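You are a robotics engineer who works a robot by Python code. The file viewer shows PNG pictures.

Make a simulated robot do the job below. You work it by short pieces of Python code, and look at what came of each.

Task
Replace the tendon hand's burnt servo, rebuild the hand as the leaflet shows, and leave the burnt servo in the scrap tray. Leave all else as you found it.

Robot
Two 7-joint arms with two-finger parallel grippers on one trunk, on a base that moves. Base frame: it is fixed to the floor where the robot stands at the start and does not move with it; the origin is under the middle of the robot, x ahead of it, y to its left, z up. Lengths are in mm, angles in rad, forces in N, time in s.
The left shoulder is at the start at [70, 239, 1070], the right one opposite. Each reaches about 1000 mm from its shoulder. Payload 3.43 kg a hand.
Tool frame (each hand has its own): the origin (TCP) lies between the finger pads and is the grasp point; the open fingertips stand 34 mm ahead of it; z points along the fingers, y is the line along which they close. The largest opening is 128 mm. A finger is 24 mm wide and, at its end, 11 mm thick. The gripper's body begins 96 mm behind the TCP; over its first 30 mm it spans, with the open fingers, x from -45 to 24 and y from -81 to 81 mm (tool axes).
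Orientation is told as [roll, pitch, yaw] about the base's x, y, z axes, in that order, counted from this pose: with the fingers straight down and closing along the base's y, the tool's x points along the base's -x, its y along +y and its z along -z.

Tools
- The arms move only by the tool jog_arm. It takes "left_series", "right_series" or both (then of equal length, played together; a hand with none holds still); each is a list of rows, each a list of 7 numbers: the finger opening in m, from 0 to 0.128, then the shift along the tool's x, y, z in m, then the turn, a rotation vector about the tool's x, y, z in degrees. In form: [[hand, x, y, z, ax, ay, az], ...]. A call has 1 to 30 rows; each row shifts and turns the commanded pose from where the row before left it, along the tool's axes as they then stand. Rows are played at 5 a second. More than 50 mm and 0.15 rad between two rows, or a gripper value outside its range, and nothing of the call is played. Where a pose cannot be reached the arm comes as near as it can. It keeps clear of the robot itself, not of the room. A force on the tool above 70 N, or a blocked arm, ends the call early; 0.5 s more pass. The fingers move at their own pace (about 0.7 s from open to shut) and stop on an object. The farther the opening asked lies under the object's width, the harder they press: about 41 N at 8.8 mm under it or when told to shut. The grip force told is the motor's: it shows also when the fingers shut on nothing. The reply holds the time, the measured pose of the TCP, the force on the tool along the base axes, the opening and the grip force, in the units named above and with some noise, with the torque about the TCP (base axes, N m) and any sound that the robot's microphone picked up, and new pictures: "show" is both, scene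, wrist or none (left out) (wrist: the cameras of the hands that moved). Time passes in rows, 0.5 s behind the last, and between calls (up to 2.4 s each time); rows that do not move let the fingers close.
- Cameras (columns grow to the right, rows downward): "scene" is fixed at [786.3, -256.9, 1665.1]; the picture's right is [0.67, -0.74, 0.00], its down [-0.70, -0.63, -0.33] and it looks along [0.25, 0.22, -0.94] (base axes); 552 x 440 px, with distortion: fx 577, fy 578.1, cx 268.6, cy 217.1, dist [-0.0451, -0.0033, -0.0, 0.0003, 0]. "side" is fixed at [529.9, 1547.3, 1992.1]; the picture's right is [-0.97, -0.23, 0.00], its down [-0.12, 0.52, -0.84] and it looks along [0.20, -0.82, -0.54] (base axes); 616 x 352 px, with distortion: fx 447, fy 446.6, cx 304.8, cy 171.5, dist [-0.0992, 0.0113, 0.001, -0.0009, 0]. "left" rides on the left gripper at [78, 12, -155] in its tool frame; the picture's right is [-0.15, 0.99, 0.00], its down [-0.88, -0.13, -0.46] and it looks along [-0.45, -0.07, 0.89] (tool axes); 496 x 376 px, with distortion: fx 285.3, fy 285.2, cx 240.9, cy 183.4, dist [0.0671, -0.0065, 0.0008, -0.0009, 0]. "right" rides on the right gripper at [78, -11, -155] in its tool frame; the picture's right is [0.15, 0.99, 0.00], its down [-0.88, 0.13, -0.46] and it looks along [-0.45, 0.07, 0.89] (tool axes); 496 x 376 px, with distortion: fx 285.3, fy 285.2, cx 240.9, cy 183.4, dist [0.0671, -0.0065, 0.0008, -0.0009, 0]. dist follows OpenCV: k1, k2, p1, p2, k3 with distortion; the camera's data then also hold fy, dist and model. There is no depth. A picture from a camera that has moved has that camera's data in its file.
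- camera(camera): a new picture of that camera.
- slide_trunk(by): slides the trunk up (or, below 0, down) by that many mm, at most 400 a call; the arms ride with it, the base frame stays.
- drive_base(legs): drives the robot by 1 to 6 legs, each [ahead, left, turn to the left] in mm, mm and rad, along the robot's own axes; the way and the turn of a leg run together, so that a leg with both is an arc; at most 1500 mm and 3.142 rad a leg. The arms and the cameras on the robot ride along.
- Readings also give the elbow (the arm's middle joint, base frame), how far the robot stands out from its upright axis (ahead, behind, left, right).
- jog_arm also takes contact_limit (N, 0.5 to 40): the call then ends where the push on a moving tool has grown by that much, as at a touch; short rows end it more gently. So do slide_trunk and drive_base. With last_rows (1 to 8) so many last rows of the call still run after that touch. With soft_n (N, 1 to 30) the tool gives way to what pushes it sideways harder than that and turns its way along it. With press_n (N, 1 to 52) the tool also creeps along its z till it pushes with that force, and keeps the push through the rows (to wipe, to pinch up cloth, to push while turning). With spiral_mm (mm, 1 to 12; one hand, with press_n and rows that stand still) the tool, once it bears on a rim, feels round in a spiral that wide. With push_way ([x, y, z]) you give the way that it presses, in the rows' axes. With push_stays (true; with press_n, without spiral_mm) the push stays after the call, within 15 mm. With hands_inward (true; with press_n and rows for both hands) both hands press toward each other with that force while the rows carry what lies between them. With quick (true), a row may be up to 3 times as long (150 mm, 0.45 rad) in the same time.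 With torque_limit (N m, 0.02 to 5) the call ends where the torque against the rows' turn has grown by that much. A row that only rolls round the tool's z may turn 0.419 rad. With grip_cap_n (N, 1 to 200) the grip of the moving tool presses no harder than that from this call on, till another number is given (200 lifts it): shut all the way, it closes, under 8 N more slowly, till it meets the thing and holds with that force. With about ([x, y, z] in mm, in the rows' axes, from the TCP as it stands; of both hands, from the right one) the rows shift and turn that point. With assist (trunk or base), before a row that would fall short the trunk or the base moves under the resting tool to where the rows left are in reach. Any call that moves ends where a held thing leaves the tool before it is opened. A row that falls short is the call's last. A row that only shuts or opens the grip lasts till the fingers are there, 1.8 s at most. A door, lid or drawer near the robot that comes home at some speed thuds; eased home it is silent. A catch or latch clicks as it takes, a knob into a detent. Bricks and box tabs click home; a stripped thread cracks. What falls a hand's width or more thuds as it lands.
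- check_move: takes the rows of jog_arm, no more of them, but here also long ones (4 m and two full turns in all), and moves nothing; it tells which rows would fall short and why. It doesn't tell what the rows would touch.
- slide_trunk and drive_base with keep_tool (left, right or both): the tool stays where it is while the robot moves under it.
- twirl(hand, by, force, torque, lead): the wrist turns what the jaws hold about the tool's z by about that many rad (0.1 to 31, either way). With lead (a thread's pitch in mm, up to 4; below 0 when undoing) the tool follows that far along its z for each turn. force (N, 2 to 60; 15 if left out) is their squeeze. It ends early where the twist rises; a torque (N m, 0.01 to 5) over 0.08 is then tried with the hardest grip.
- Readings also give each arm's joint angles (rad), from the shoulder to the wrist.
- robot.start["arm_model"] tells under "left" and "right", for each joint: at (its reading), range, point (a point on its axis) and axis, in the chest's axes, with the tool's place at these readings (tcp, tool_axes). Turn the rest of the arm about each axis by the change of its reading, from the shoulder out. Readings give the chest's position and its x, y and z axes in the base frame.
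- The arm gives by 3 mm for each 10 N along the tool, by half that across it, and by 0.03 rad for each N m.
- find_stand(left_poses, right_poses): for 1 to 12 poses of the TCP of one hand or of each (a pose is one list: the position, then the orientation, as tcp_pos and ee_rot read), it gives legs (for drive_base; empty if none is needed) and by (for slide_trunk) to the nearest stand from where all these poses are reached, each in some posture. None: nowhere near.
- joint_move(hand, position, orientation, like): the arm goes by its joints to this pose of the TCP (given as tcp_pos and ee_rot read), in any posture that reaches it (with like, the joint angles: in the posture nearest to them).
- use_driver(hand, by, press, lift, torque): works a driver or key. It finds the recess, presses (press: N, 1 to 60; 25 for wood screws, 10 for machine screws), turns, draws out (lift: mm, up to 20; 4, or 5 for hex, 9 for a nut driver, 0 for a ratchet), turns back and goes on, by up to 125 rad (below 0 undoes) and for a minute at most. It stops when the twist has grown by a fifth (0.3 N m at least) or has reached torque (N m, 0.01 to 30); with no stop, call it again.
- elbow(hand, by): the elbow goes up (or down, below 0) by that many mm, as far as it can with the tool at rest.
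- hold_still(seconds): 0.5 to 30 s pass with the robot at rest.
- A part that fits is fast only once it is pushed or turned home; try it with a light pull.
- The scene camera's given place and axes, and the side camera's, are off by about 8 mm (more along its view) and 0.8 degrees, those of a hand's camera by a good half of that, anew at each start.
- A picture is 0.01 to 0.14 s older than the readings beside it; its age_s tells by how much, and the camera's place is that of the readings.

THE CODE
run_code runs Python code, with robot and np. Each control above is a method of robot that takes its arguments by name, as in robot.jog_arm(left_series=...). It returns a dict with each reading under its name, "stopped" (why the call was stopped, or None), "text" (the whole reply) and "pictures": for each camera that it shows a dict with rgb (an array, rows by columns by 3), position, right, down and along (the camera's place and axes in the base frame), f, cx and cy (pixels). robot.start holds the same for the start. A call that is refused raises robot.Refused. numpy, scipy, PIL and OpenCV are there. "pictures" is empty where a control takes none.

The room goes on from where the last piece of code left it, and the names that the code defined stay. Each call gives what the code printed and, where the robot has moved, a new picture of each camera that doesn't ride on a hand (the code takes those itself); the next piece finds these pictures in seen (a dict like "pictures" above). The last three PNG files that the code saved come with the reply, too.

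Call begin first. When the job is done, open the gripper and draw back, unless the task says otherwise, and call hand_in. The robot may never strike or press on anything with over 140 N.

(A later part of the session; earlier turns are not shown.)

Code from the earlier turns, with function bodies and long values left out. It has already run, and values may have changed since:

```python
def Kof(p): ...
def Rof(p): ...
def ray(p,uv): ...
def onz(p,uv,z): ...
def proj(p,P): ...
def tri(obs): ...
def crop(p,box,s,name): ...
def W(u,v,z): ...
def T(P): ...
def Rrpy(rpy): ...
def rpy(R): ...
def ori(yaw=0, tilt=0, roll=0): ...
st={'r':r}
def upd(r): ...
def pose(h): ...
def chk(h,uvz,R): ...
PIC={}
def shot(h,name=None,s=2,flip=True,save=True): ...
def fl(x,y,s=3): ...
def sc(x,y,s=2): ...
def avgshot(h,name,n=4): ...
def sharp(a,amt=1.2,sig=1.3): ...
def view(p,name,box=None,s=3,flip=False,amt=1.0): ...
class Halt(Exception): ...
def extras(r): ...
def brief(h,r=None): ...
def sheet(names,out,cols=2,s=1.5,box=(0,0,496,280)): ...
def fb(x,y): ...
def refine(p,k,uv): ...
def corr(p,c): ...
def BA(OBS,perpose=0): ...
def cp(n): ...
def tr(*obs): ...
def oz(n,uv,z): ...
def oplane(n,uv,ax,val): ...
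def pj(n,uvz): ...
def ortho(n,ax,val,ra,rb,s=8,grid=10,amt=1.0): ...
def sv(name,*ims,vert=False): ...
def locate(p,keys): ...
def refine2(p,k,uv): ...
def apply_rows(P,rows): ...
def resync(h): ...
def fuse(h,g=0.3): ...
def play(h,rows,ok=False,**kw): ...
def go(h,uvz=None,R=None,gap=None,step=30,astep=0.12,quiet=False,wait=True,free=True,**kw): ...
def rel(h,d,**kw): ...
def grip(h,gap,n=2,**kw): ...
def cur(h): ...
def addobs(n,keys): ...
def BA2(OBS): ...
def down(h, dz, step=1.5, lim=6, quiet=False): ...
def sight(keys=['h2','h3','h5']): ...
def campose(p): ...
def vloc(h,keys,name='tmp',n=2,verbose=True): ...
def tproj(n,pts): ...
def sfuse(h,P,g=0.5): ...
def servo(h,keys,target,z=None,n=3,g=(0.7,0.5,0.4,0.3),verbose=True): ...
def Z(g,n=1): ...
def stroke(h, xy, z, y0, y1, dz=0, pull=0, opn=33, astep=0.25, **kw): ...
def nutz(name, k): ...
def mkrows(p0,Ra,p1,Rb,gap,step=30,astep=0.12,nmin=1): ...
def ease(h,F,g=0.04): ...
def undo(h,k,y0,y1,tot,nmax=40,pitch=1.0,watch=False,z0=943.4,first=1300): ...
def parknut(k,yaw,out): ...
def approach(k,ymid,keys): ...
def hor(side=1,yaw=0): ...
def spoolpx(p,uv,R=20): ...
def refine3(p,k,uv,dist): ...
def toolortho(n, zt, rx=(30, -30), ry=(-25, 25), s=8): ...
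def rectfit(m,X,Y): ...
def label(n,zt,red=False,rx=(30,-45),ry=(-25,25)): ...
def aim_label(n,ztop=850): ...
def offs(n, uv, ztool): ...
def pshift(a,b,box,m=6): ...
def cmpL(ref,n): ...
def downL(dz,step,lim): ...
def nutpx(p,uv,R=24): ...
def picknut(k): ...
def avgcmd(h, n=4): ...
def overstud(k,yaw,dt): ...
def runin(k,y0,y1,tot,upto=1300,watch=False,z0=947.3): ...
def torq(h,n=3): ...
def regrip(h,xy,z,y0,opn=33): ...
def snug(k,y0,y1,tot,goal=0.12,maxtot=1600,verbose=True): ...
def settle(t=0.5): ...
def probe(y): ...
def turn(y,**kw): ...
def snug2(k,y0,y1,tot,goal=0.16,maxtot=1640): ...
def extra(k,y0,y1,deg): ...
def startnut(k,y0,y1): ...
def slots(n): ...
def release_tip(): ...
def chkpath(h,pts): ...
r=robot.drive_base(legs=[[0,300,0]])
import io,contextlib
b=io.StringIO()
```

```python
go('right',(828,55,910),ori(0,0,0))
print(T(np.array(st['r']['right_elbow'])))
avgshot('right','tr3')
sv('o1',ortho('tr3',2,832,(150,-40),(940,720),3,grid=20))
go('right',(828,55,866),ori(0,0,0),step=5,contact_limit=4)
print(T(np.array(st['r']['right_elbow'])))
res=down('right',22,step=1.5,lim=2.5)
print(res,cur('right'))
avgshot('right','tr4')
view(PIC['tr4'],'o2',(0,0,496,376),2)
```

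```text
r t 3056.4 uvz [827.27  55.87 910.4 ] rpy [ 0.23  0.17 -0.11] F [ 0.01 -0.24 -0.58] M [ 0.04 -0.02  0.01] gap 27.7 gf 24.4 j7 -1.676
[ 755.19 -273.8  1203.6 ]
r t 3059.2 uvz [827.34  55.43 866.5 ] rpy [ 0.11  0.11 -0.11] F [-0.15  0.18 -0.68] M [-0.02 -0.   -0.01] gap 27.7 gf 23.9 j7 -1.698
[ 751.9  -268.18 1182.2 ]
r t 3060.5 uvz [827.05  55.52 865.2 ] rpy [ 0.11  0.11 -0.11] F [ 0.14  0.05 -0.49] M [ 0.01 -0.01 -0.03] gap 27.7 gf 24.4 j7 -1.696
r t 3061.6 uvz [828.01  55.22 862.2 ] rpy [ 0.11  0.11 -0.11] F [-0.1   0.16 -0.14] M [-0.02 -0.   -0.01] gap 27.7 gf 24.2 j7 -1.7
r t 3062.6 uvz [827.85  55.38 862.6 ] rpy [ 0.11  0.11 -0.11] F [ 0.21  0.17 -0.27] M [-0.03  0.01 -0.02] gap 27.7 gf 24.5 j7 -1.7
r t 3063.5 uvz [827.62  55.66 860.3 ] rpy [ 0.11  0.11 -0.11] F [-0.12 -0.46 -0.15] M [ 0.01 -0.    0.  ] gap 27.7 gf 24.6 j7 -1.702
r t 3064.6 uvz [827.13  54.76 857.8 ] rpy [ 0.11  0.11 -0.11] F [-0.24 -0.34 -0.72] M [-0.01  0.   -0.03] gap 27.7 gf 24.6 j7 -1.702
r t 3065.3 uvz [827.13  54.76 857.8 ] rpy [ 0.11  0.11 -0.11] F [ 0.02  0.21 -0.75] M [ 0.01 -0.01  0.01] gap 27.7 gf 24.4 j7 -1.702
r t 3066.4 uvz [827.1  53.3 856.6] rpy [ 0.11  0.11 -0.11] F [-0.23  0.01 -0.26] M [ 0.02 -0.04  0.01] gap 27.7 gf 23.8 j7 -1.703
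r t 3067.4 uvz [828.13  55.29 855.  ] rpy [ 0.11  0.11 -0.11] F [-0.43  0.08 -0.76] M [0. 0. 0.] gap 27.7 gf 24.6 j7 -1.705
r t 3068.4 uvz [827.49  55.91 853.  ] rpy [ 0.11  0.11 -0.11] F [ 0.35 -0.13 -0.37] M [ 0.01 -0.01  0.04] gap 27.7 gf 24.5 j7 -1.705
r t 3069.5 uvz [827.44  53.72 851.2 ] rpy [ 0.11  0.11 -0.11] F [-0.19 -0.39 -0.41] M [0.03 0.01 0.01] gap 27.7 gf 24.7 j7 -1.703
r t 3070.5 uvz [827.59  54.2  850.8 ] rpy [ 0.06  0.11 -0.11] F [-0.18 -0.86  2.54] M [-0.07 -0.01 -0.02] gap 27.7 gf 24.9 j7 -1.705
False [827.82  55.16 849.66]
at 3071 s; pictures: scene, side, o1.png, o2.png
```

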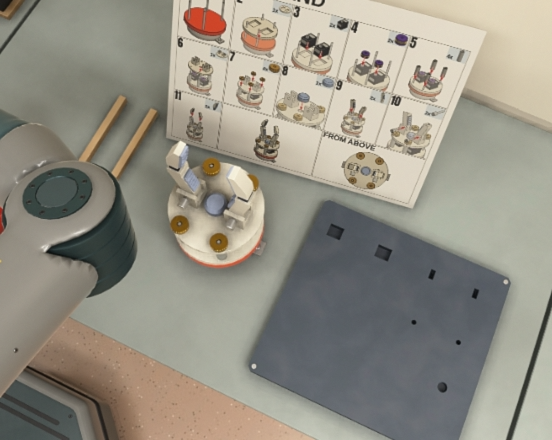

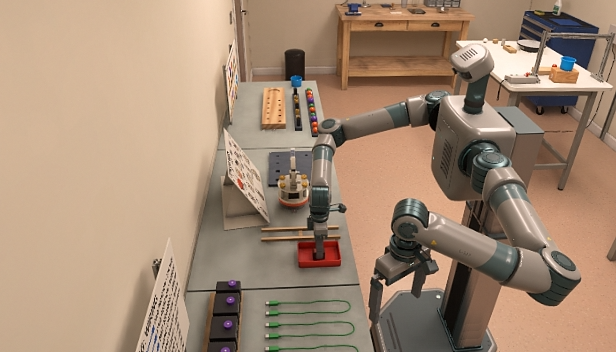

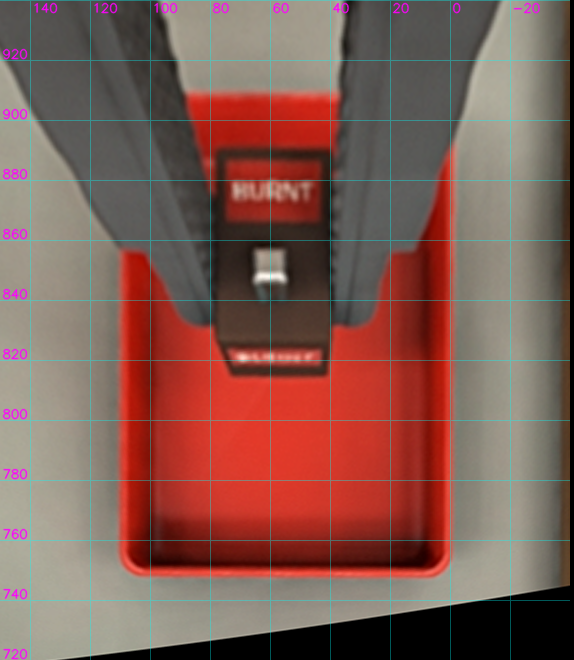

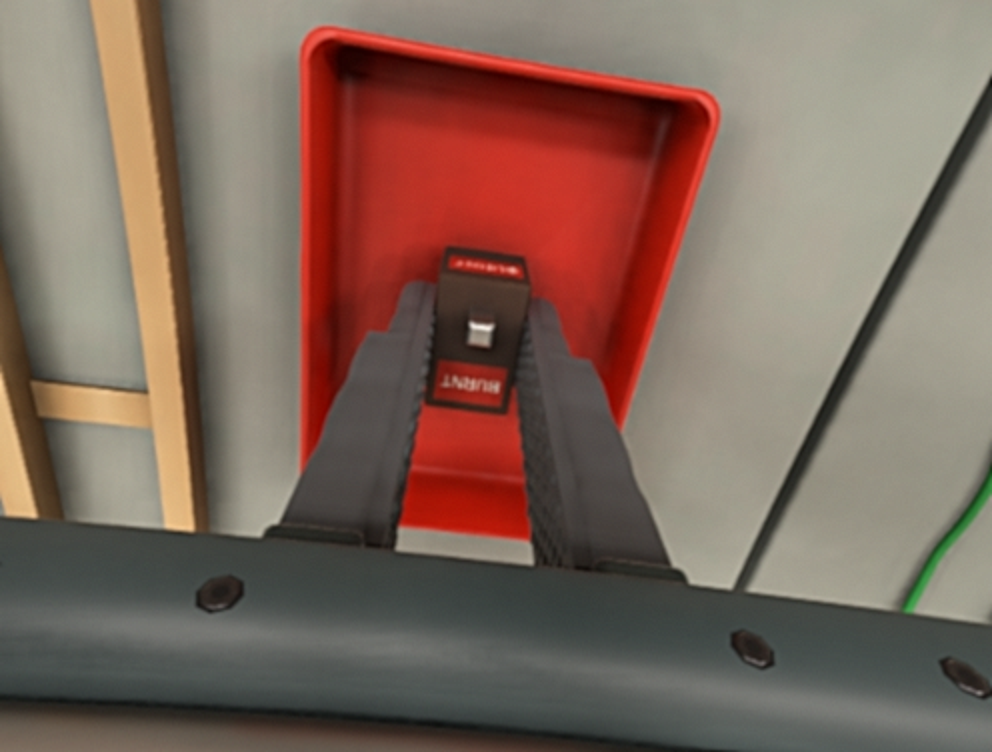

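```python
grip('right',42,n=4)
go('right',(828,55,900),ori(0,0,0),step=8)
go('right',(828,55,1000),ori(0,0,0))
avgshot('right','tr5')
view(PIC['tr5'],'o1',(0,0,496,376),2)
chkpath('right',[((800,20,1180),ori(0,0,0)),((720,-300,1200),ori(0,0,0)),((700,-305,1170),ori(0,40,0))])
```

```text
r t 3072.2 uvz [827.88  55.47 849.5 ] rpy [ 0.11  0.11 -0.11] F [-0.02 -0.   -0.18] M [-0.02 -0.03 -0.02] gap 42.3 gf 0.1 j7 -1.707
r t 3074.6 uvz [827.68  55.53 900.4 ] rpy [ 0.11  0.11 -0.11] F [ 0.22  0.23 -0.05] M [-0.02 -0.    0.  ] gap 42.3 gf 0.1 j7 -1.681
r t 3076.5 uvz [826.06  56.03 998.5 ] rpy [0.   0.11 0.4 ] F [ 0.26 -0.03  0.05] M [0.01 0.05 0.  ] gap 42.3 gf 0.1 j7 -1.655
14 right hand would fall short: row 13, 14 (row 13: joint 4 at its end (1 is at the shoulder); short by 8.0 mm and 0.14 rad; the last pose is in reach with the trunk moved by -200.0 mm; with assist the robot looks for a place from which the rows are in reach)
at 3077 s; pictures: scene, side, o1.png
```

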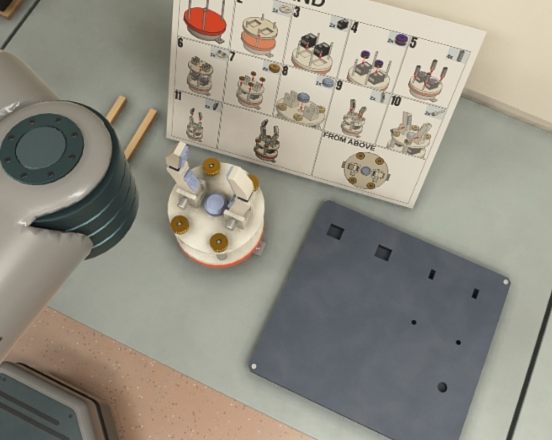

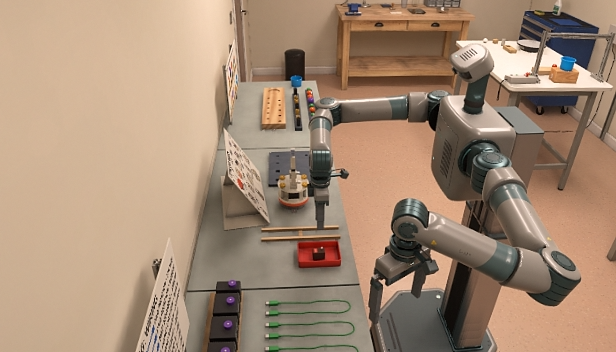

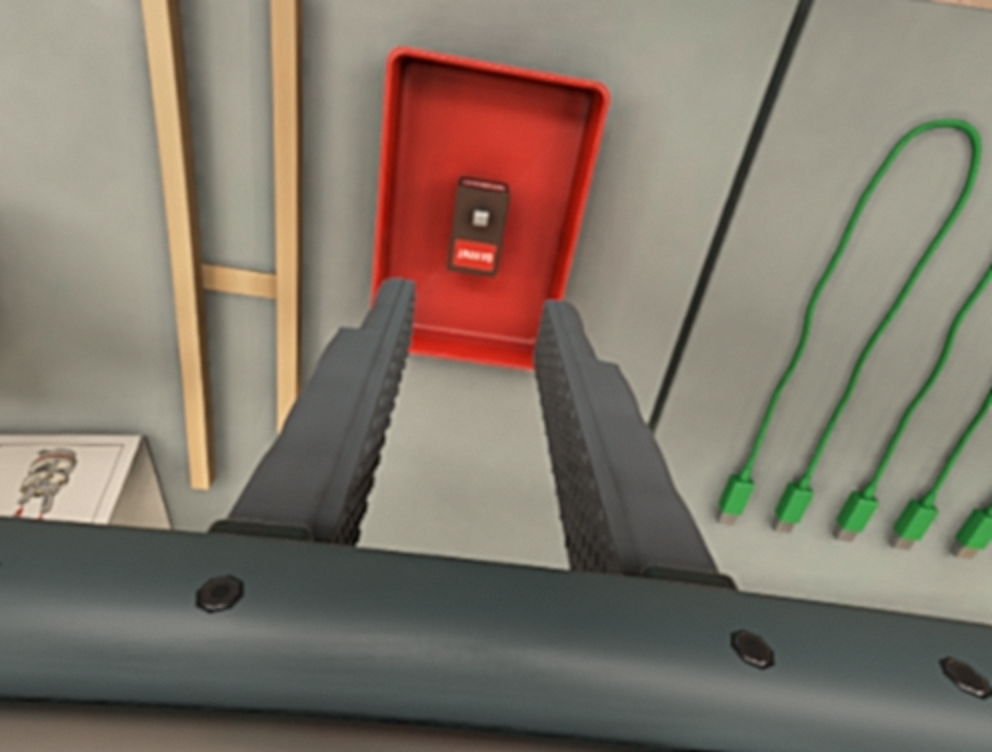

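```python
go('right',(800,20,1180),ori(0,0,0),gap=128)
b=io.StringIO()
with contextlib.redirect_stdout(b):
    chkpath('right',[((790,-300,1170),ori(0,0,0)),((830,-305,1150),ori(0,15,0))])
print(b.getvalue())
if 'every row is in reach' in b.getvalue():
    go('right',(790,-300,1170),ori(0,0,0))
    go('right',(830,-305,1150),ori(0,15,0))
    avgshot('right','fin1')
    view(PIC['fin1'],'o1',(80,40,420,300),3,flip=True)
print(list(PIC.keys())[:30])
```

```text
r t 3079.0 uvz [ 798.92   20.12 1178.9 ] rpy [ 0.06 -0.06  0.46] F [-0.02 -0.03 -0.37] M [ 0.03 -0.01  0.  ] gap 127.6 gf 0.0 j7 -1.607
8 every row is in reach

r t 3082.3 uvz [ 789.06 -301.15 1172.3 ] rpy [-0.34 -0.34 -0.11] F [ 0.05 -0.42  0.04] M [0.02 0.   0.01] gap 127.6 gf 0.1 j7 -2.096
r t 3083.9 uvz [ 828.81 -304.88 1150.1 ] rpy [  0.06 -15.18  -0.11] F [0.03 0.4  0.03] M [ 0.04 -0.02 -0.02] gap 127.6 gf 0.0 j7 -2.098
['a1', 'a2', 'a3', 'a4', 'a5', 'b1', 'b2', 'b3', 'b4', 'b5', 'b6', 'b7', 'b8', 'b9', 'b10', 'b11', 'c1', 'c2', 'c3', 'c4', 'c5', 'c6', 'c7', 'c8', 'c9', 'c10', 'c11', 'c12', 'S0', 'g1']
at 3084 s; pictures: scene, side, o1.png
```

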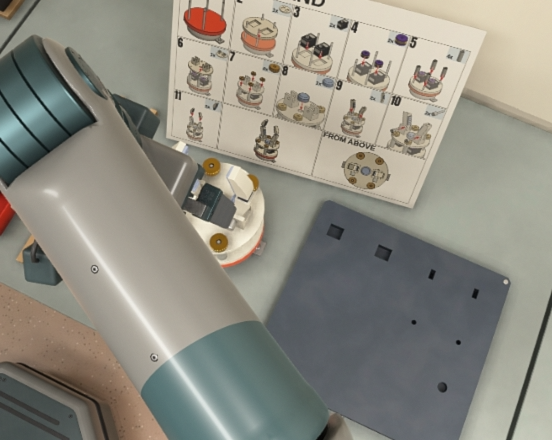

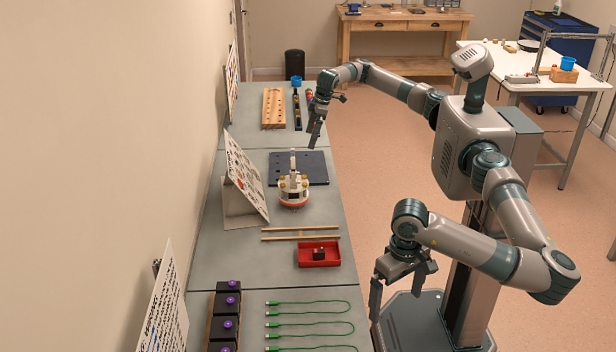

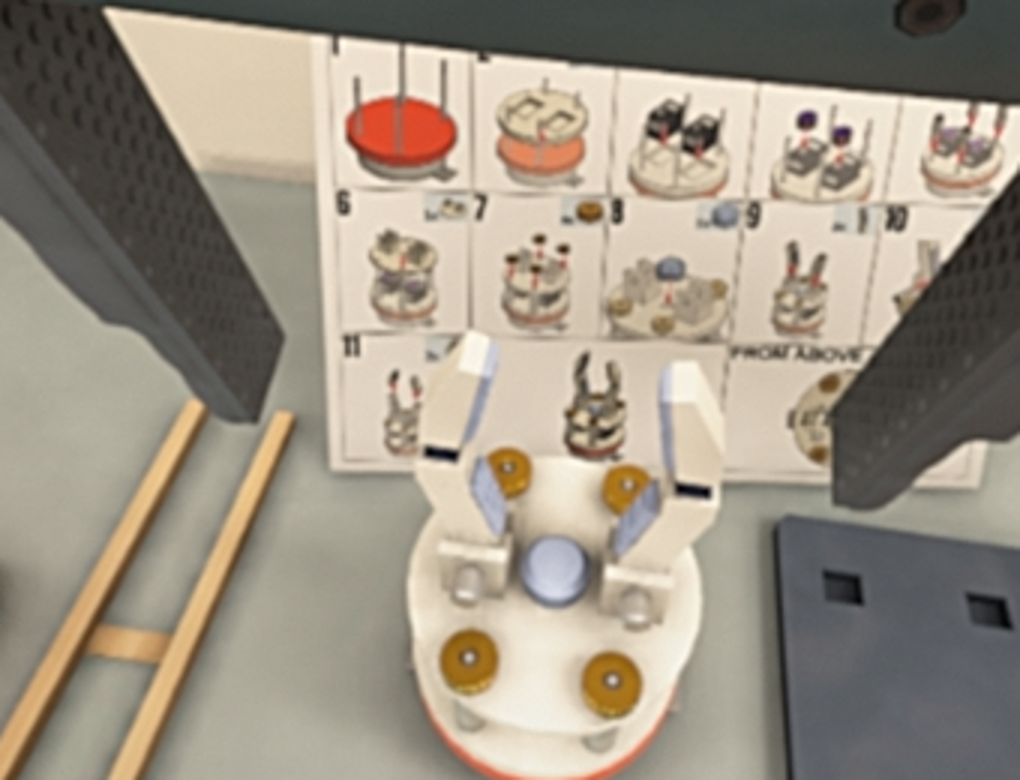

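```python
go('right',(780,-300,1190),ori(0,0,0))
r=robot.drive_base(legs=[[-250,0,0]])
print(r['stopped'], r['robot x, y, heading'] if 'robot x, y, heading' in r else '')
settle(1.5); resync('right'); resync('left')
from PIL import Image
def avg(c,n=4):
    return np.mean([robot.camera(camera=c)['pictures'][c]['rgb'].astype(float) for _ in range(n)],0).astype(np.uint8)
sc=avg('scene'); sd=avg('side')
s0=robot.start['pictures']['scene']['rgb']; d0=robot.start['pictures']['side']['rgb']
Image.fromarray(np.hstack([s0,sc])).resize((1656,660),Image.LANCZOS).save('o1.png')
Image.fromarray(np.hstack([d0[60:352,140:400],sd[60:352,140:400]])).resize((1560,876),Image.LANCZOS).save('o2.png')
Image.fromarray(np.hstack([s0[125:285,145:290],sc[125:285,145:290]])).resize((1450,800),Image.LANCZOS).save('o3.png')
print(cur('right'),cur('left'))
```

```text
r t 3085.6 uvz [ 780.4  -300.37 1190.7 ] rpy [-0.11  0.06  0.34] F [-0.19  0.35  0.17] M [-0.01  0.01  0.  ] gap 127.6 gf 0.1 j7 -2.084
None [19.5, 23.4, 0.311]
[ 538.87 -299.31 1190.9 ] [ 453.31  607.37 1179.3 ]
at 3090 s; pictures: scene, side, o1.png, o2.png, o3.png
```

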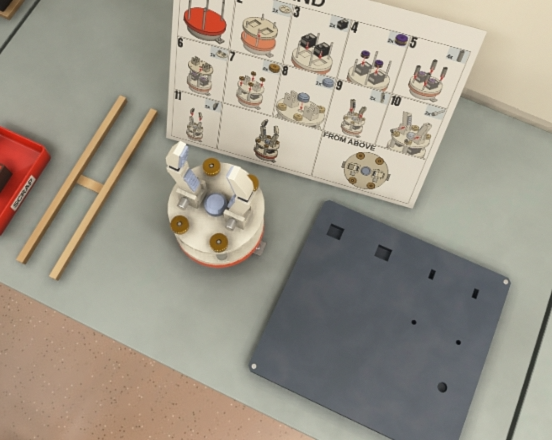

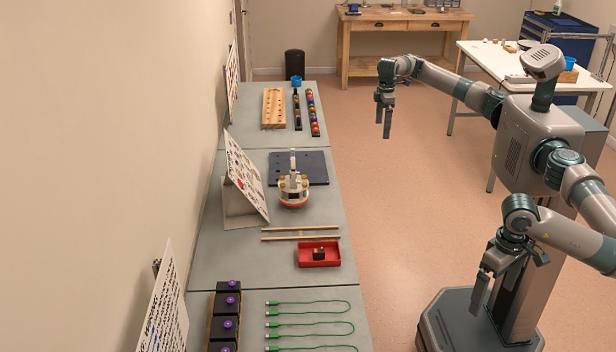

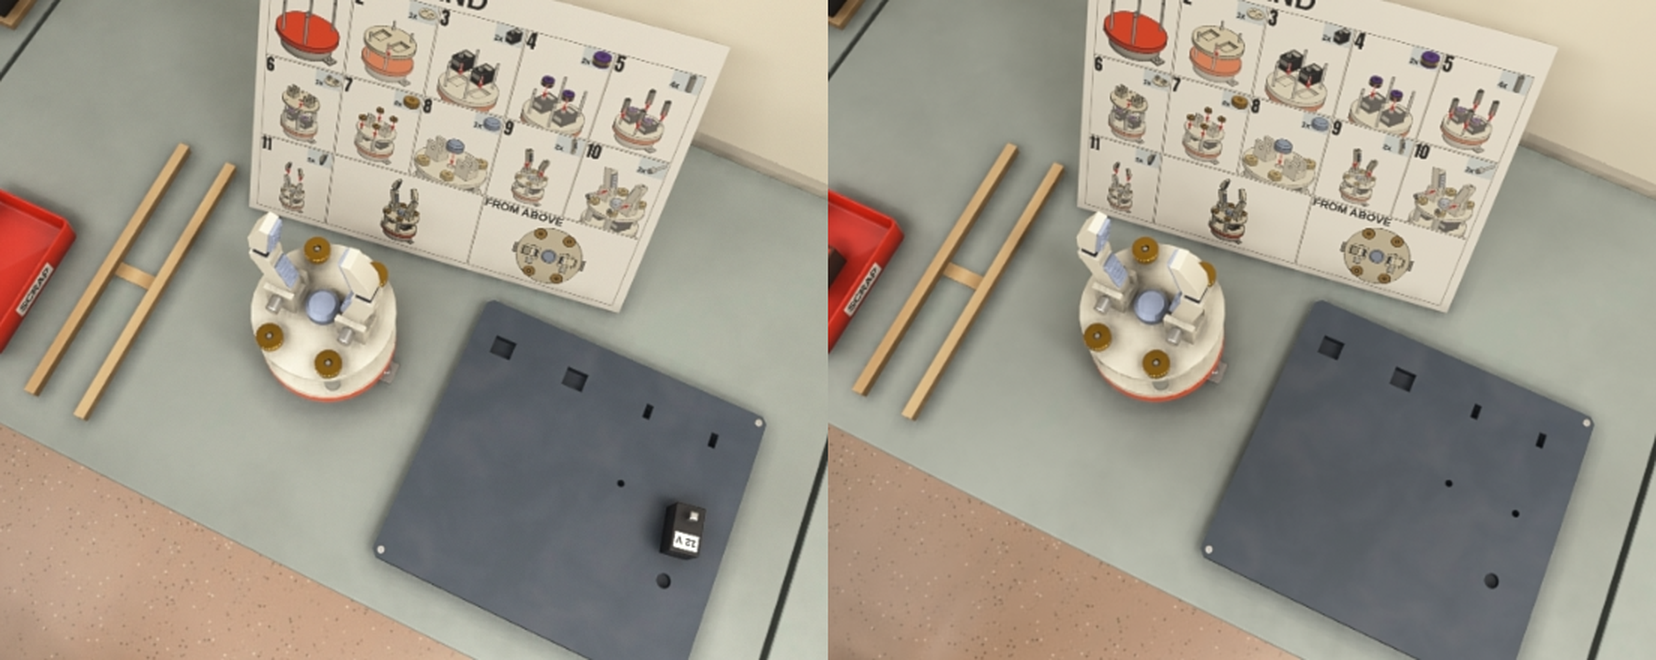

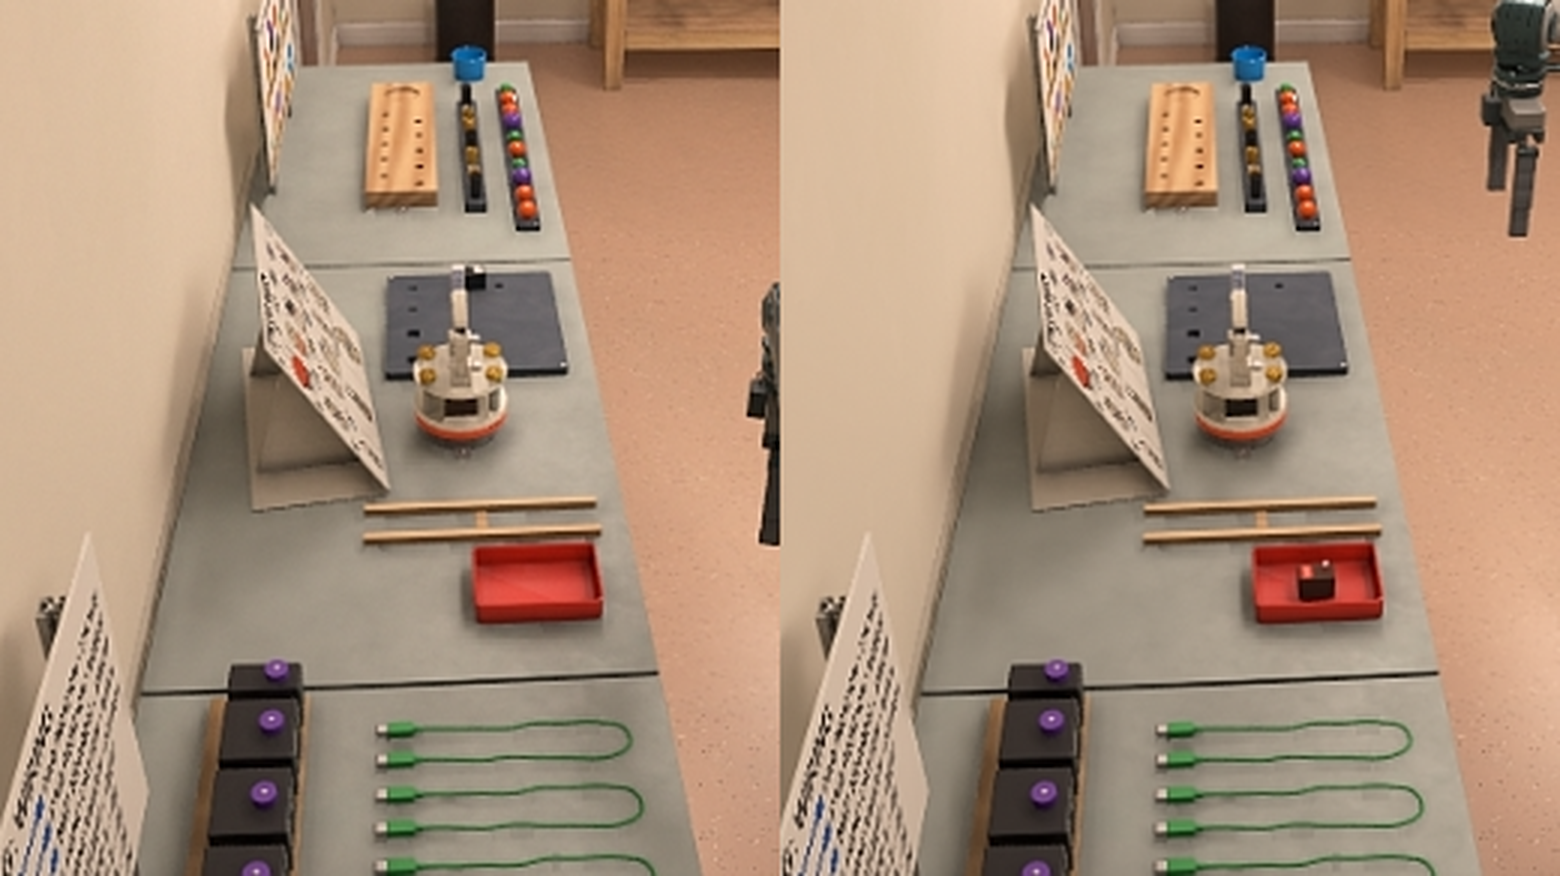

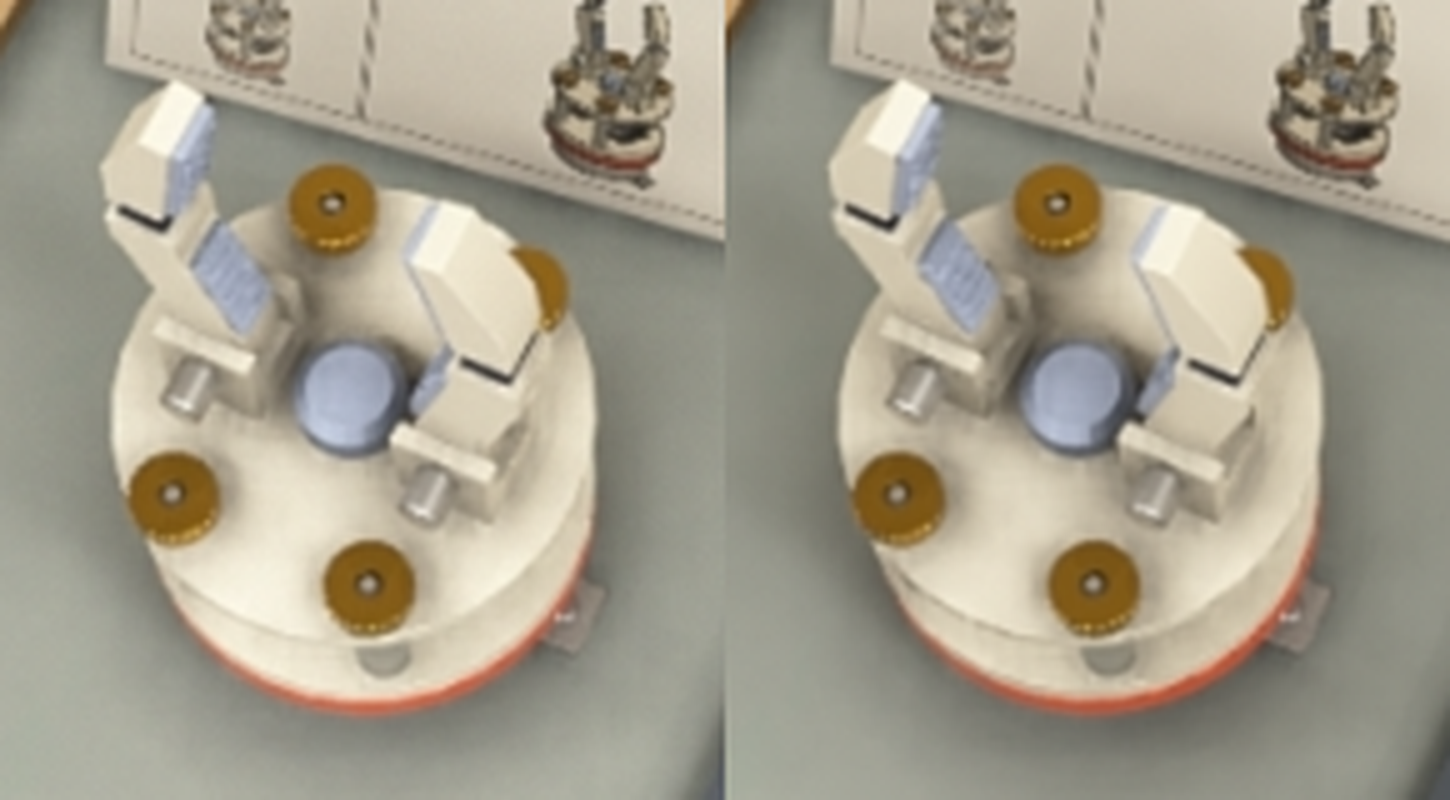

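Request:
hand_in()

```text
Handed in.
```

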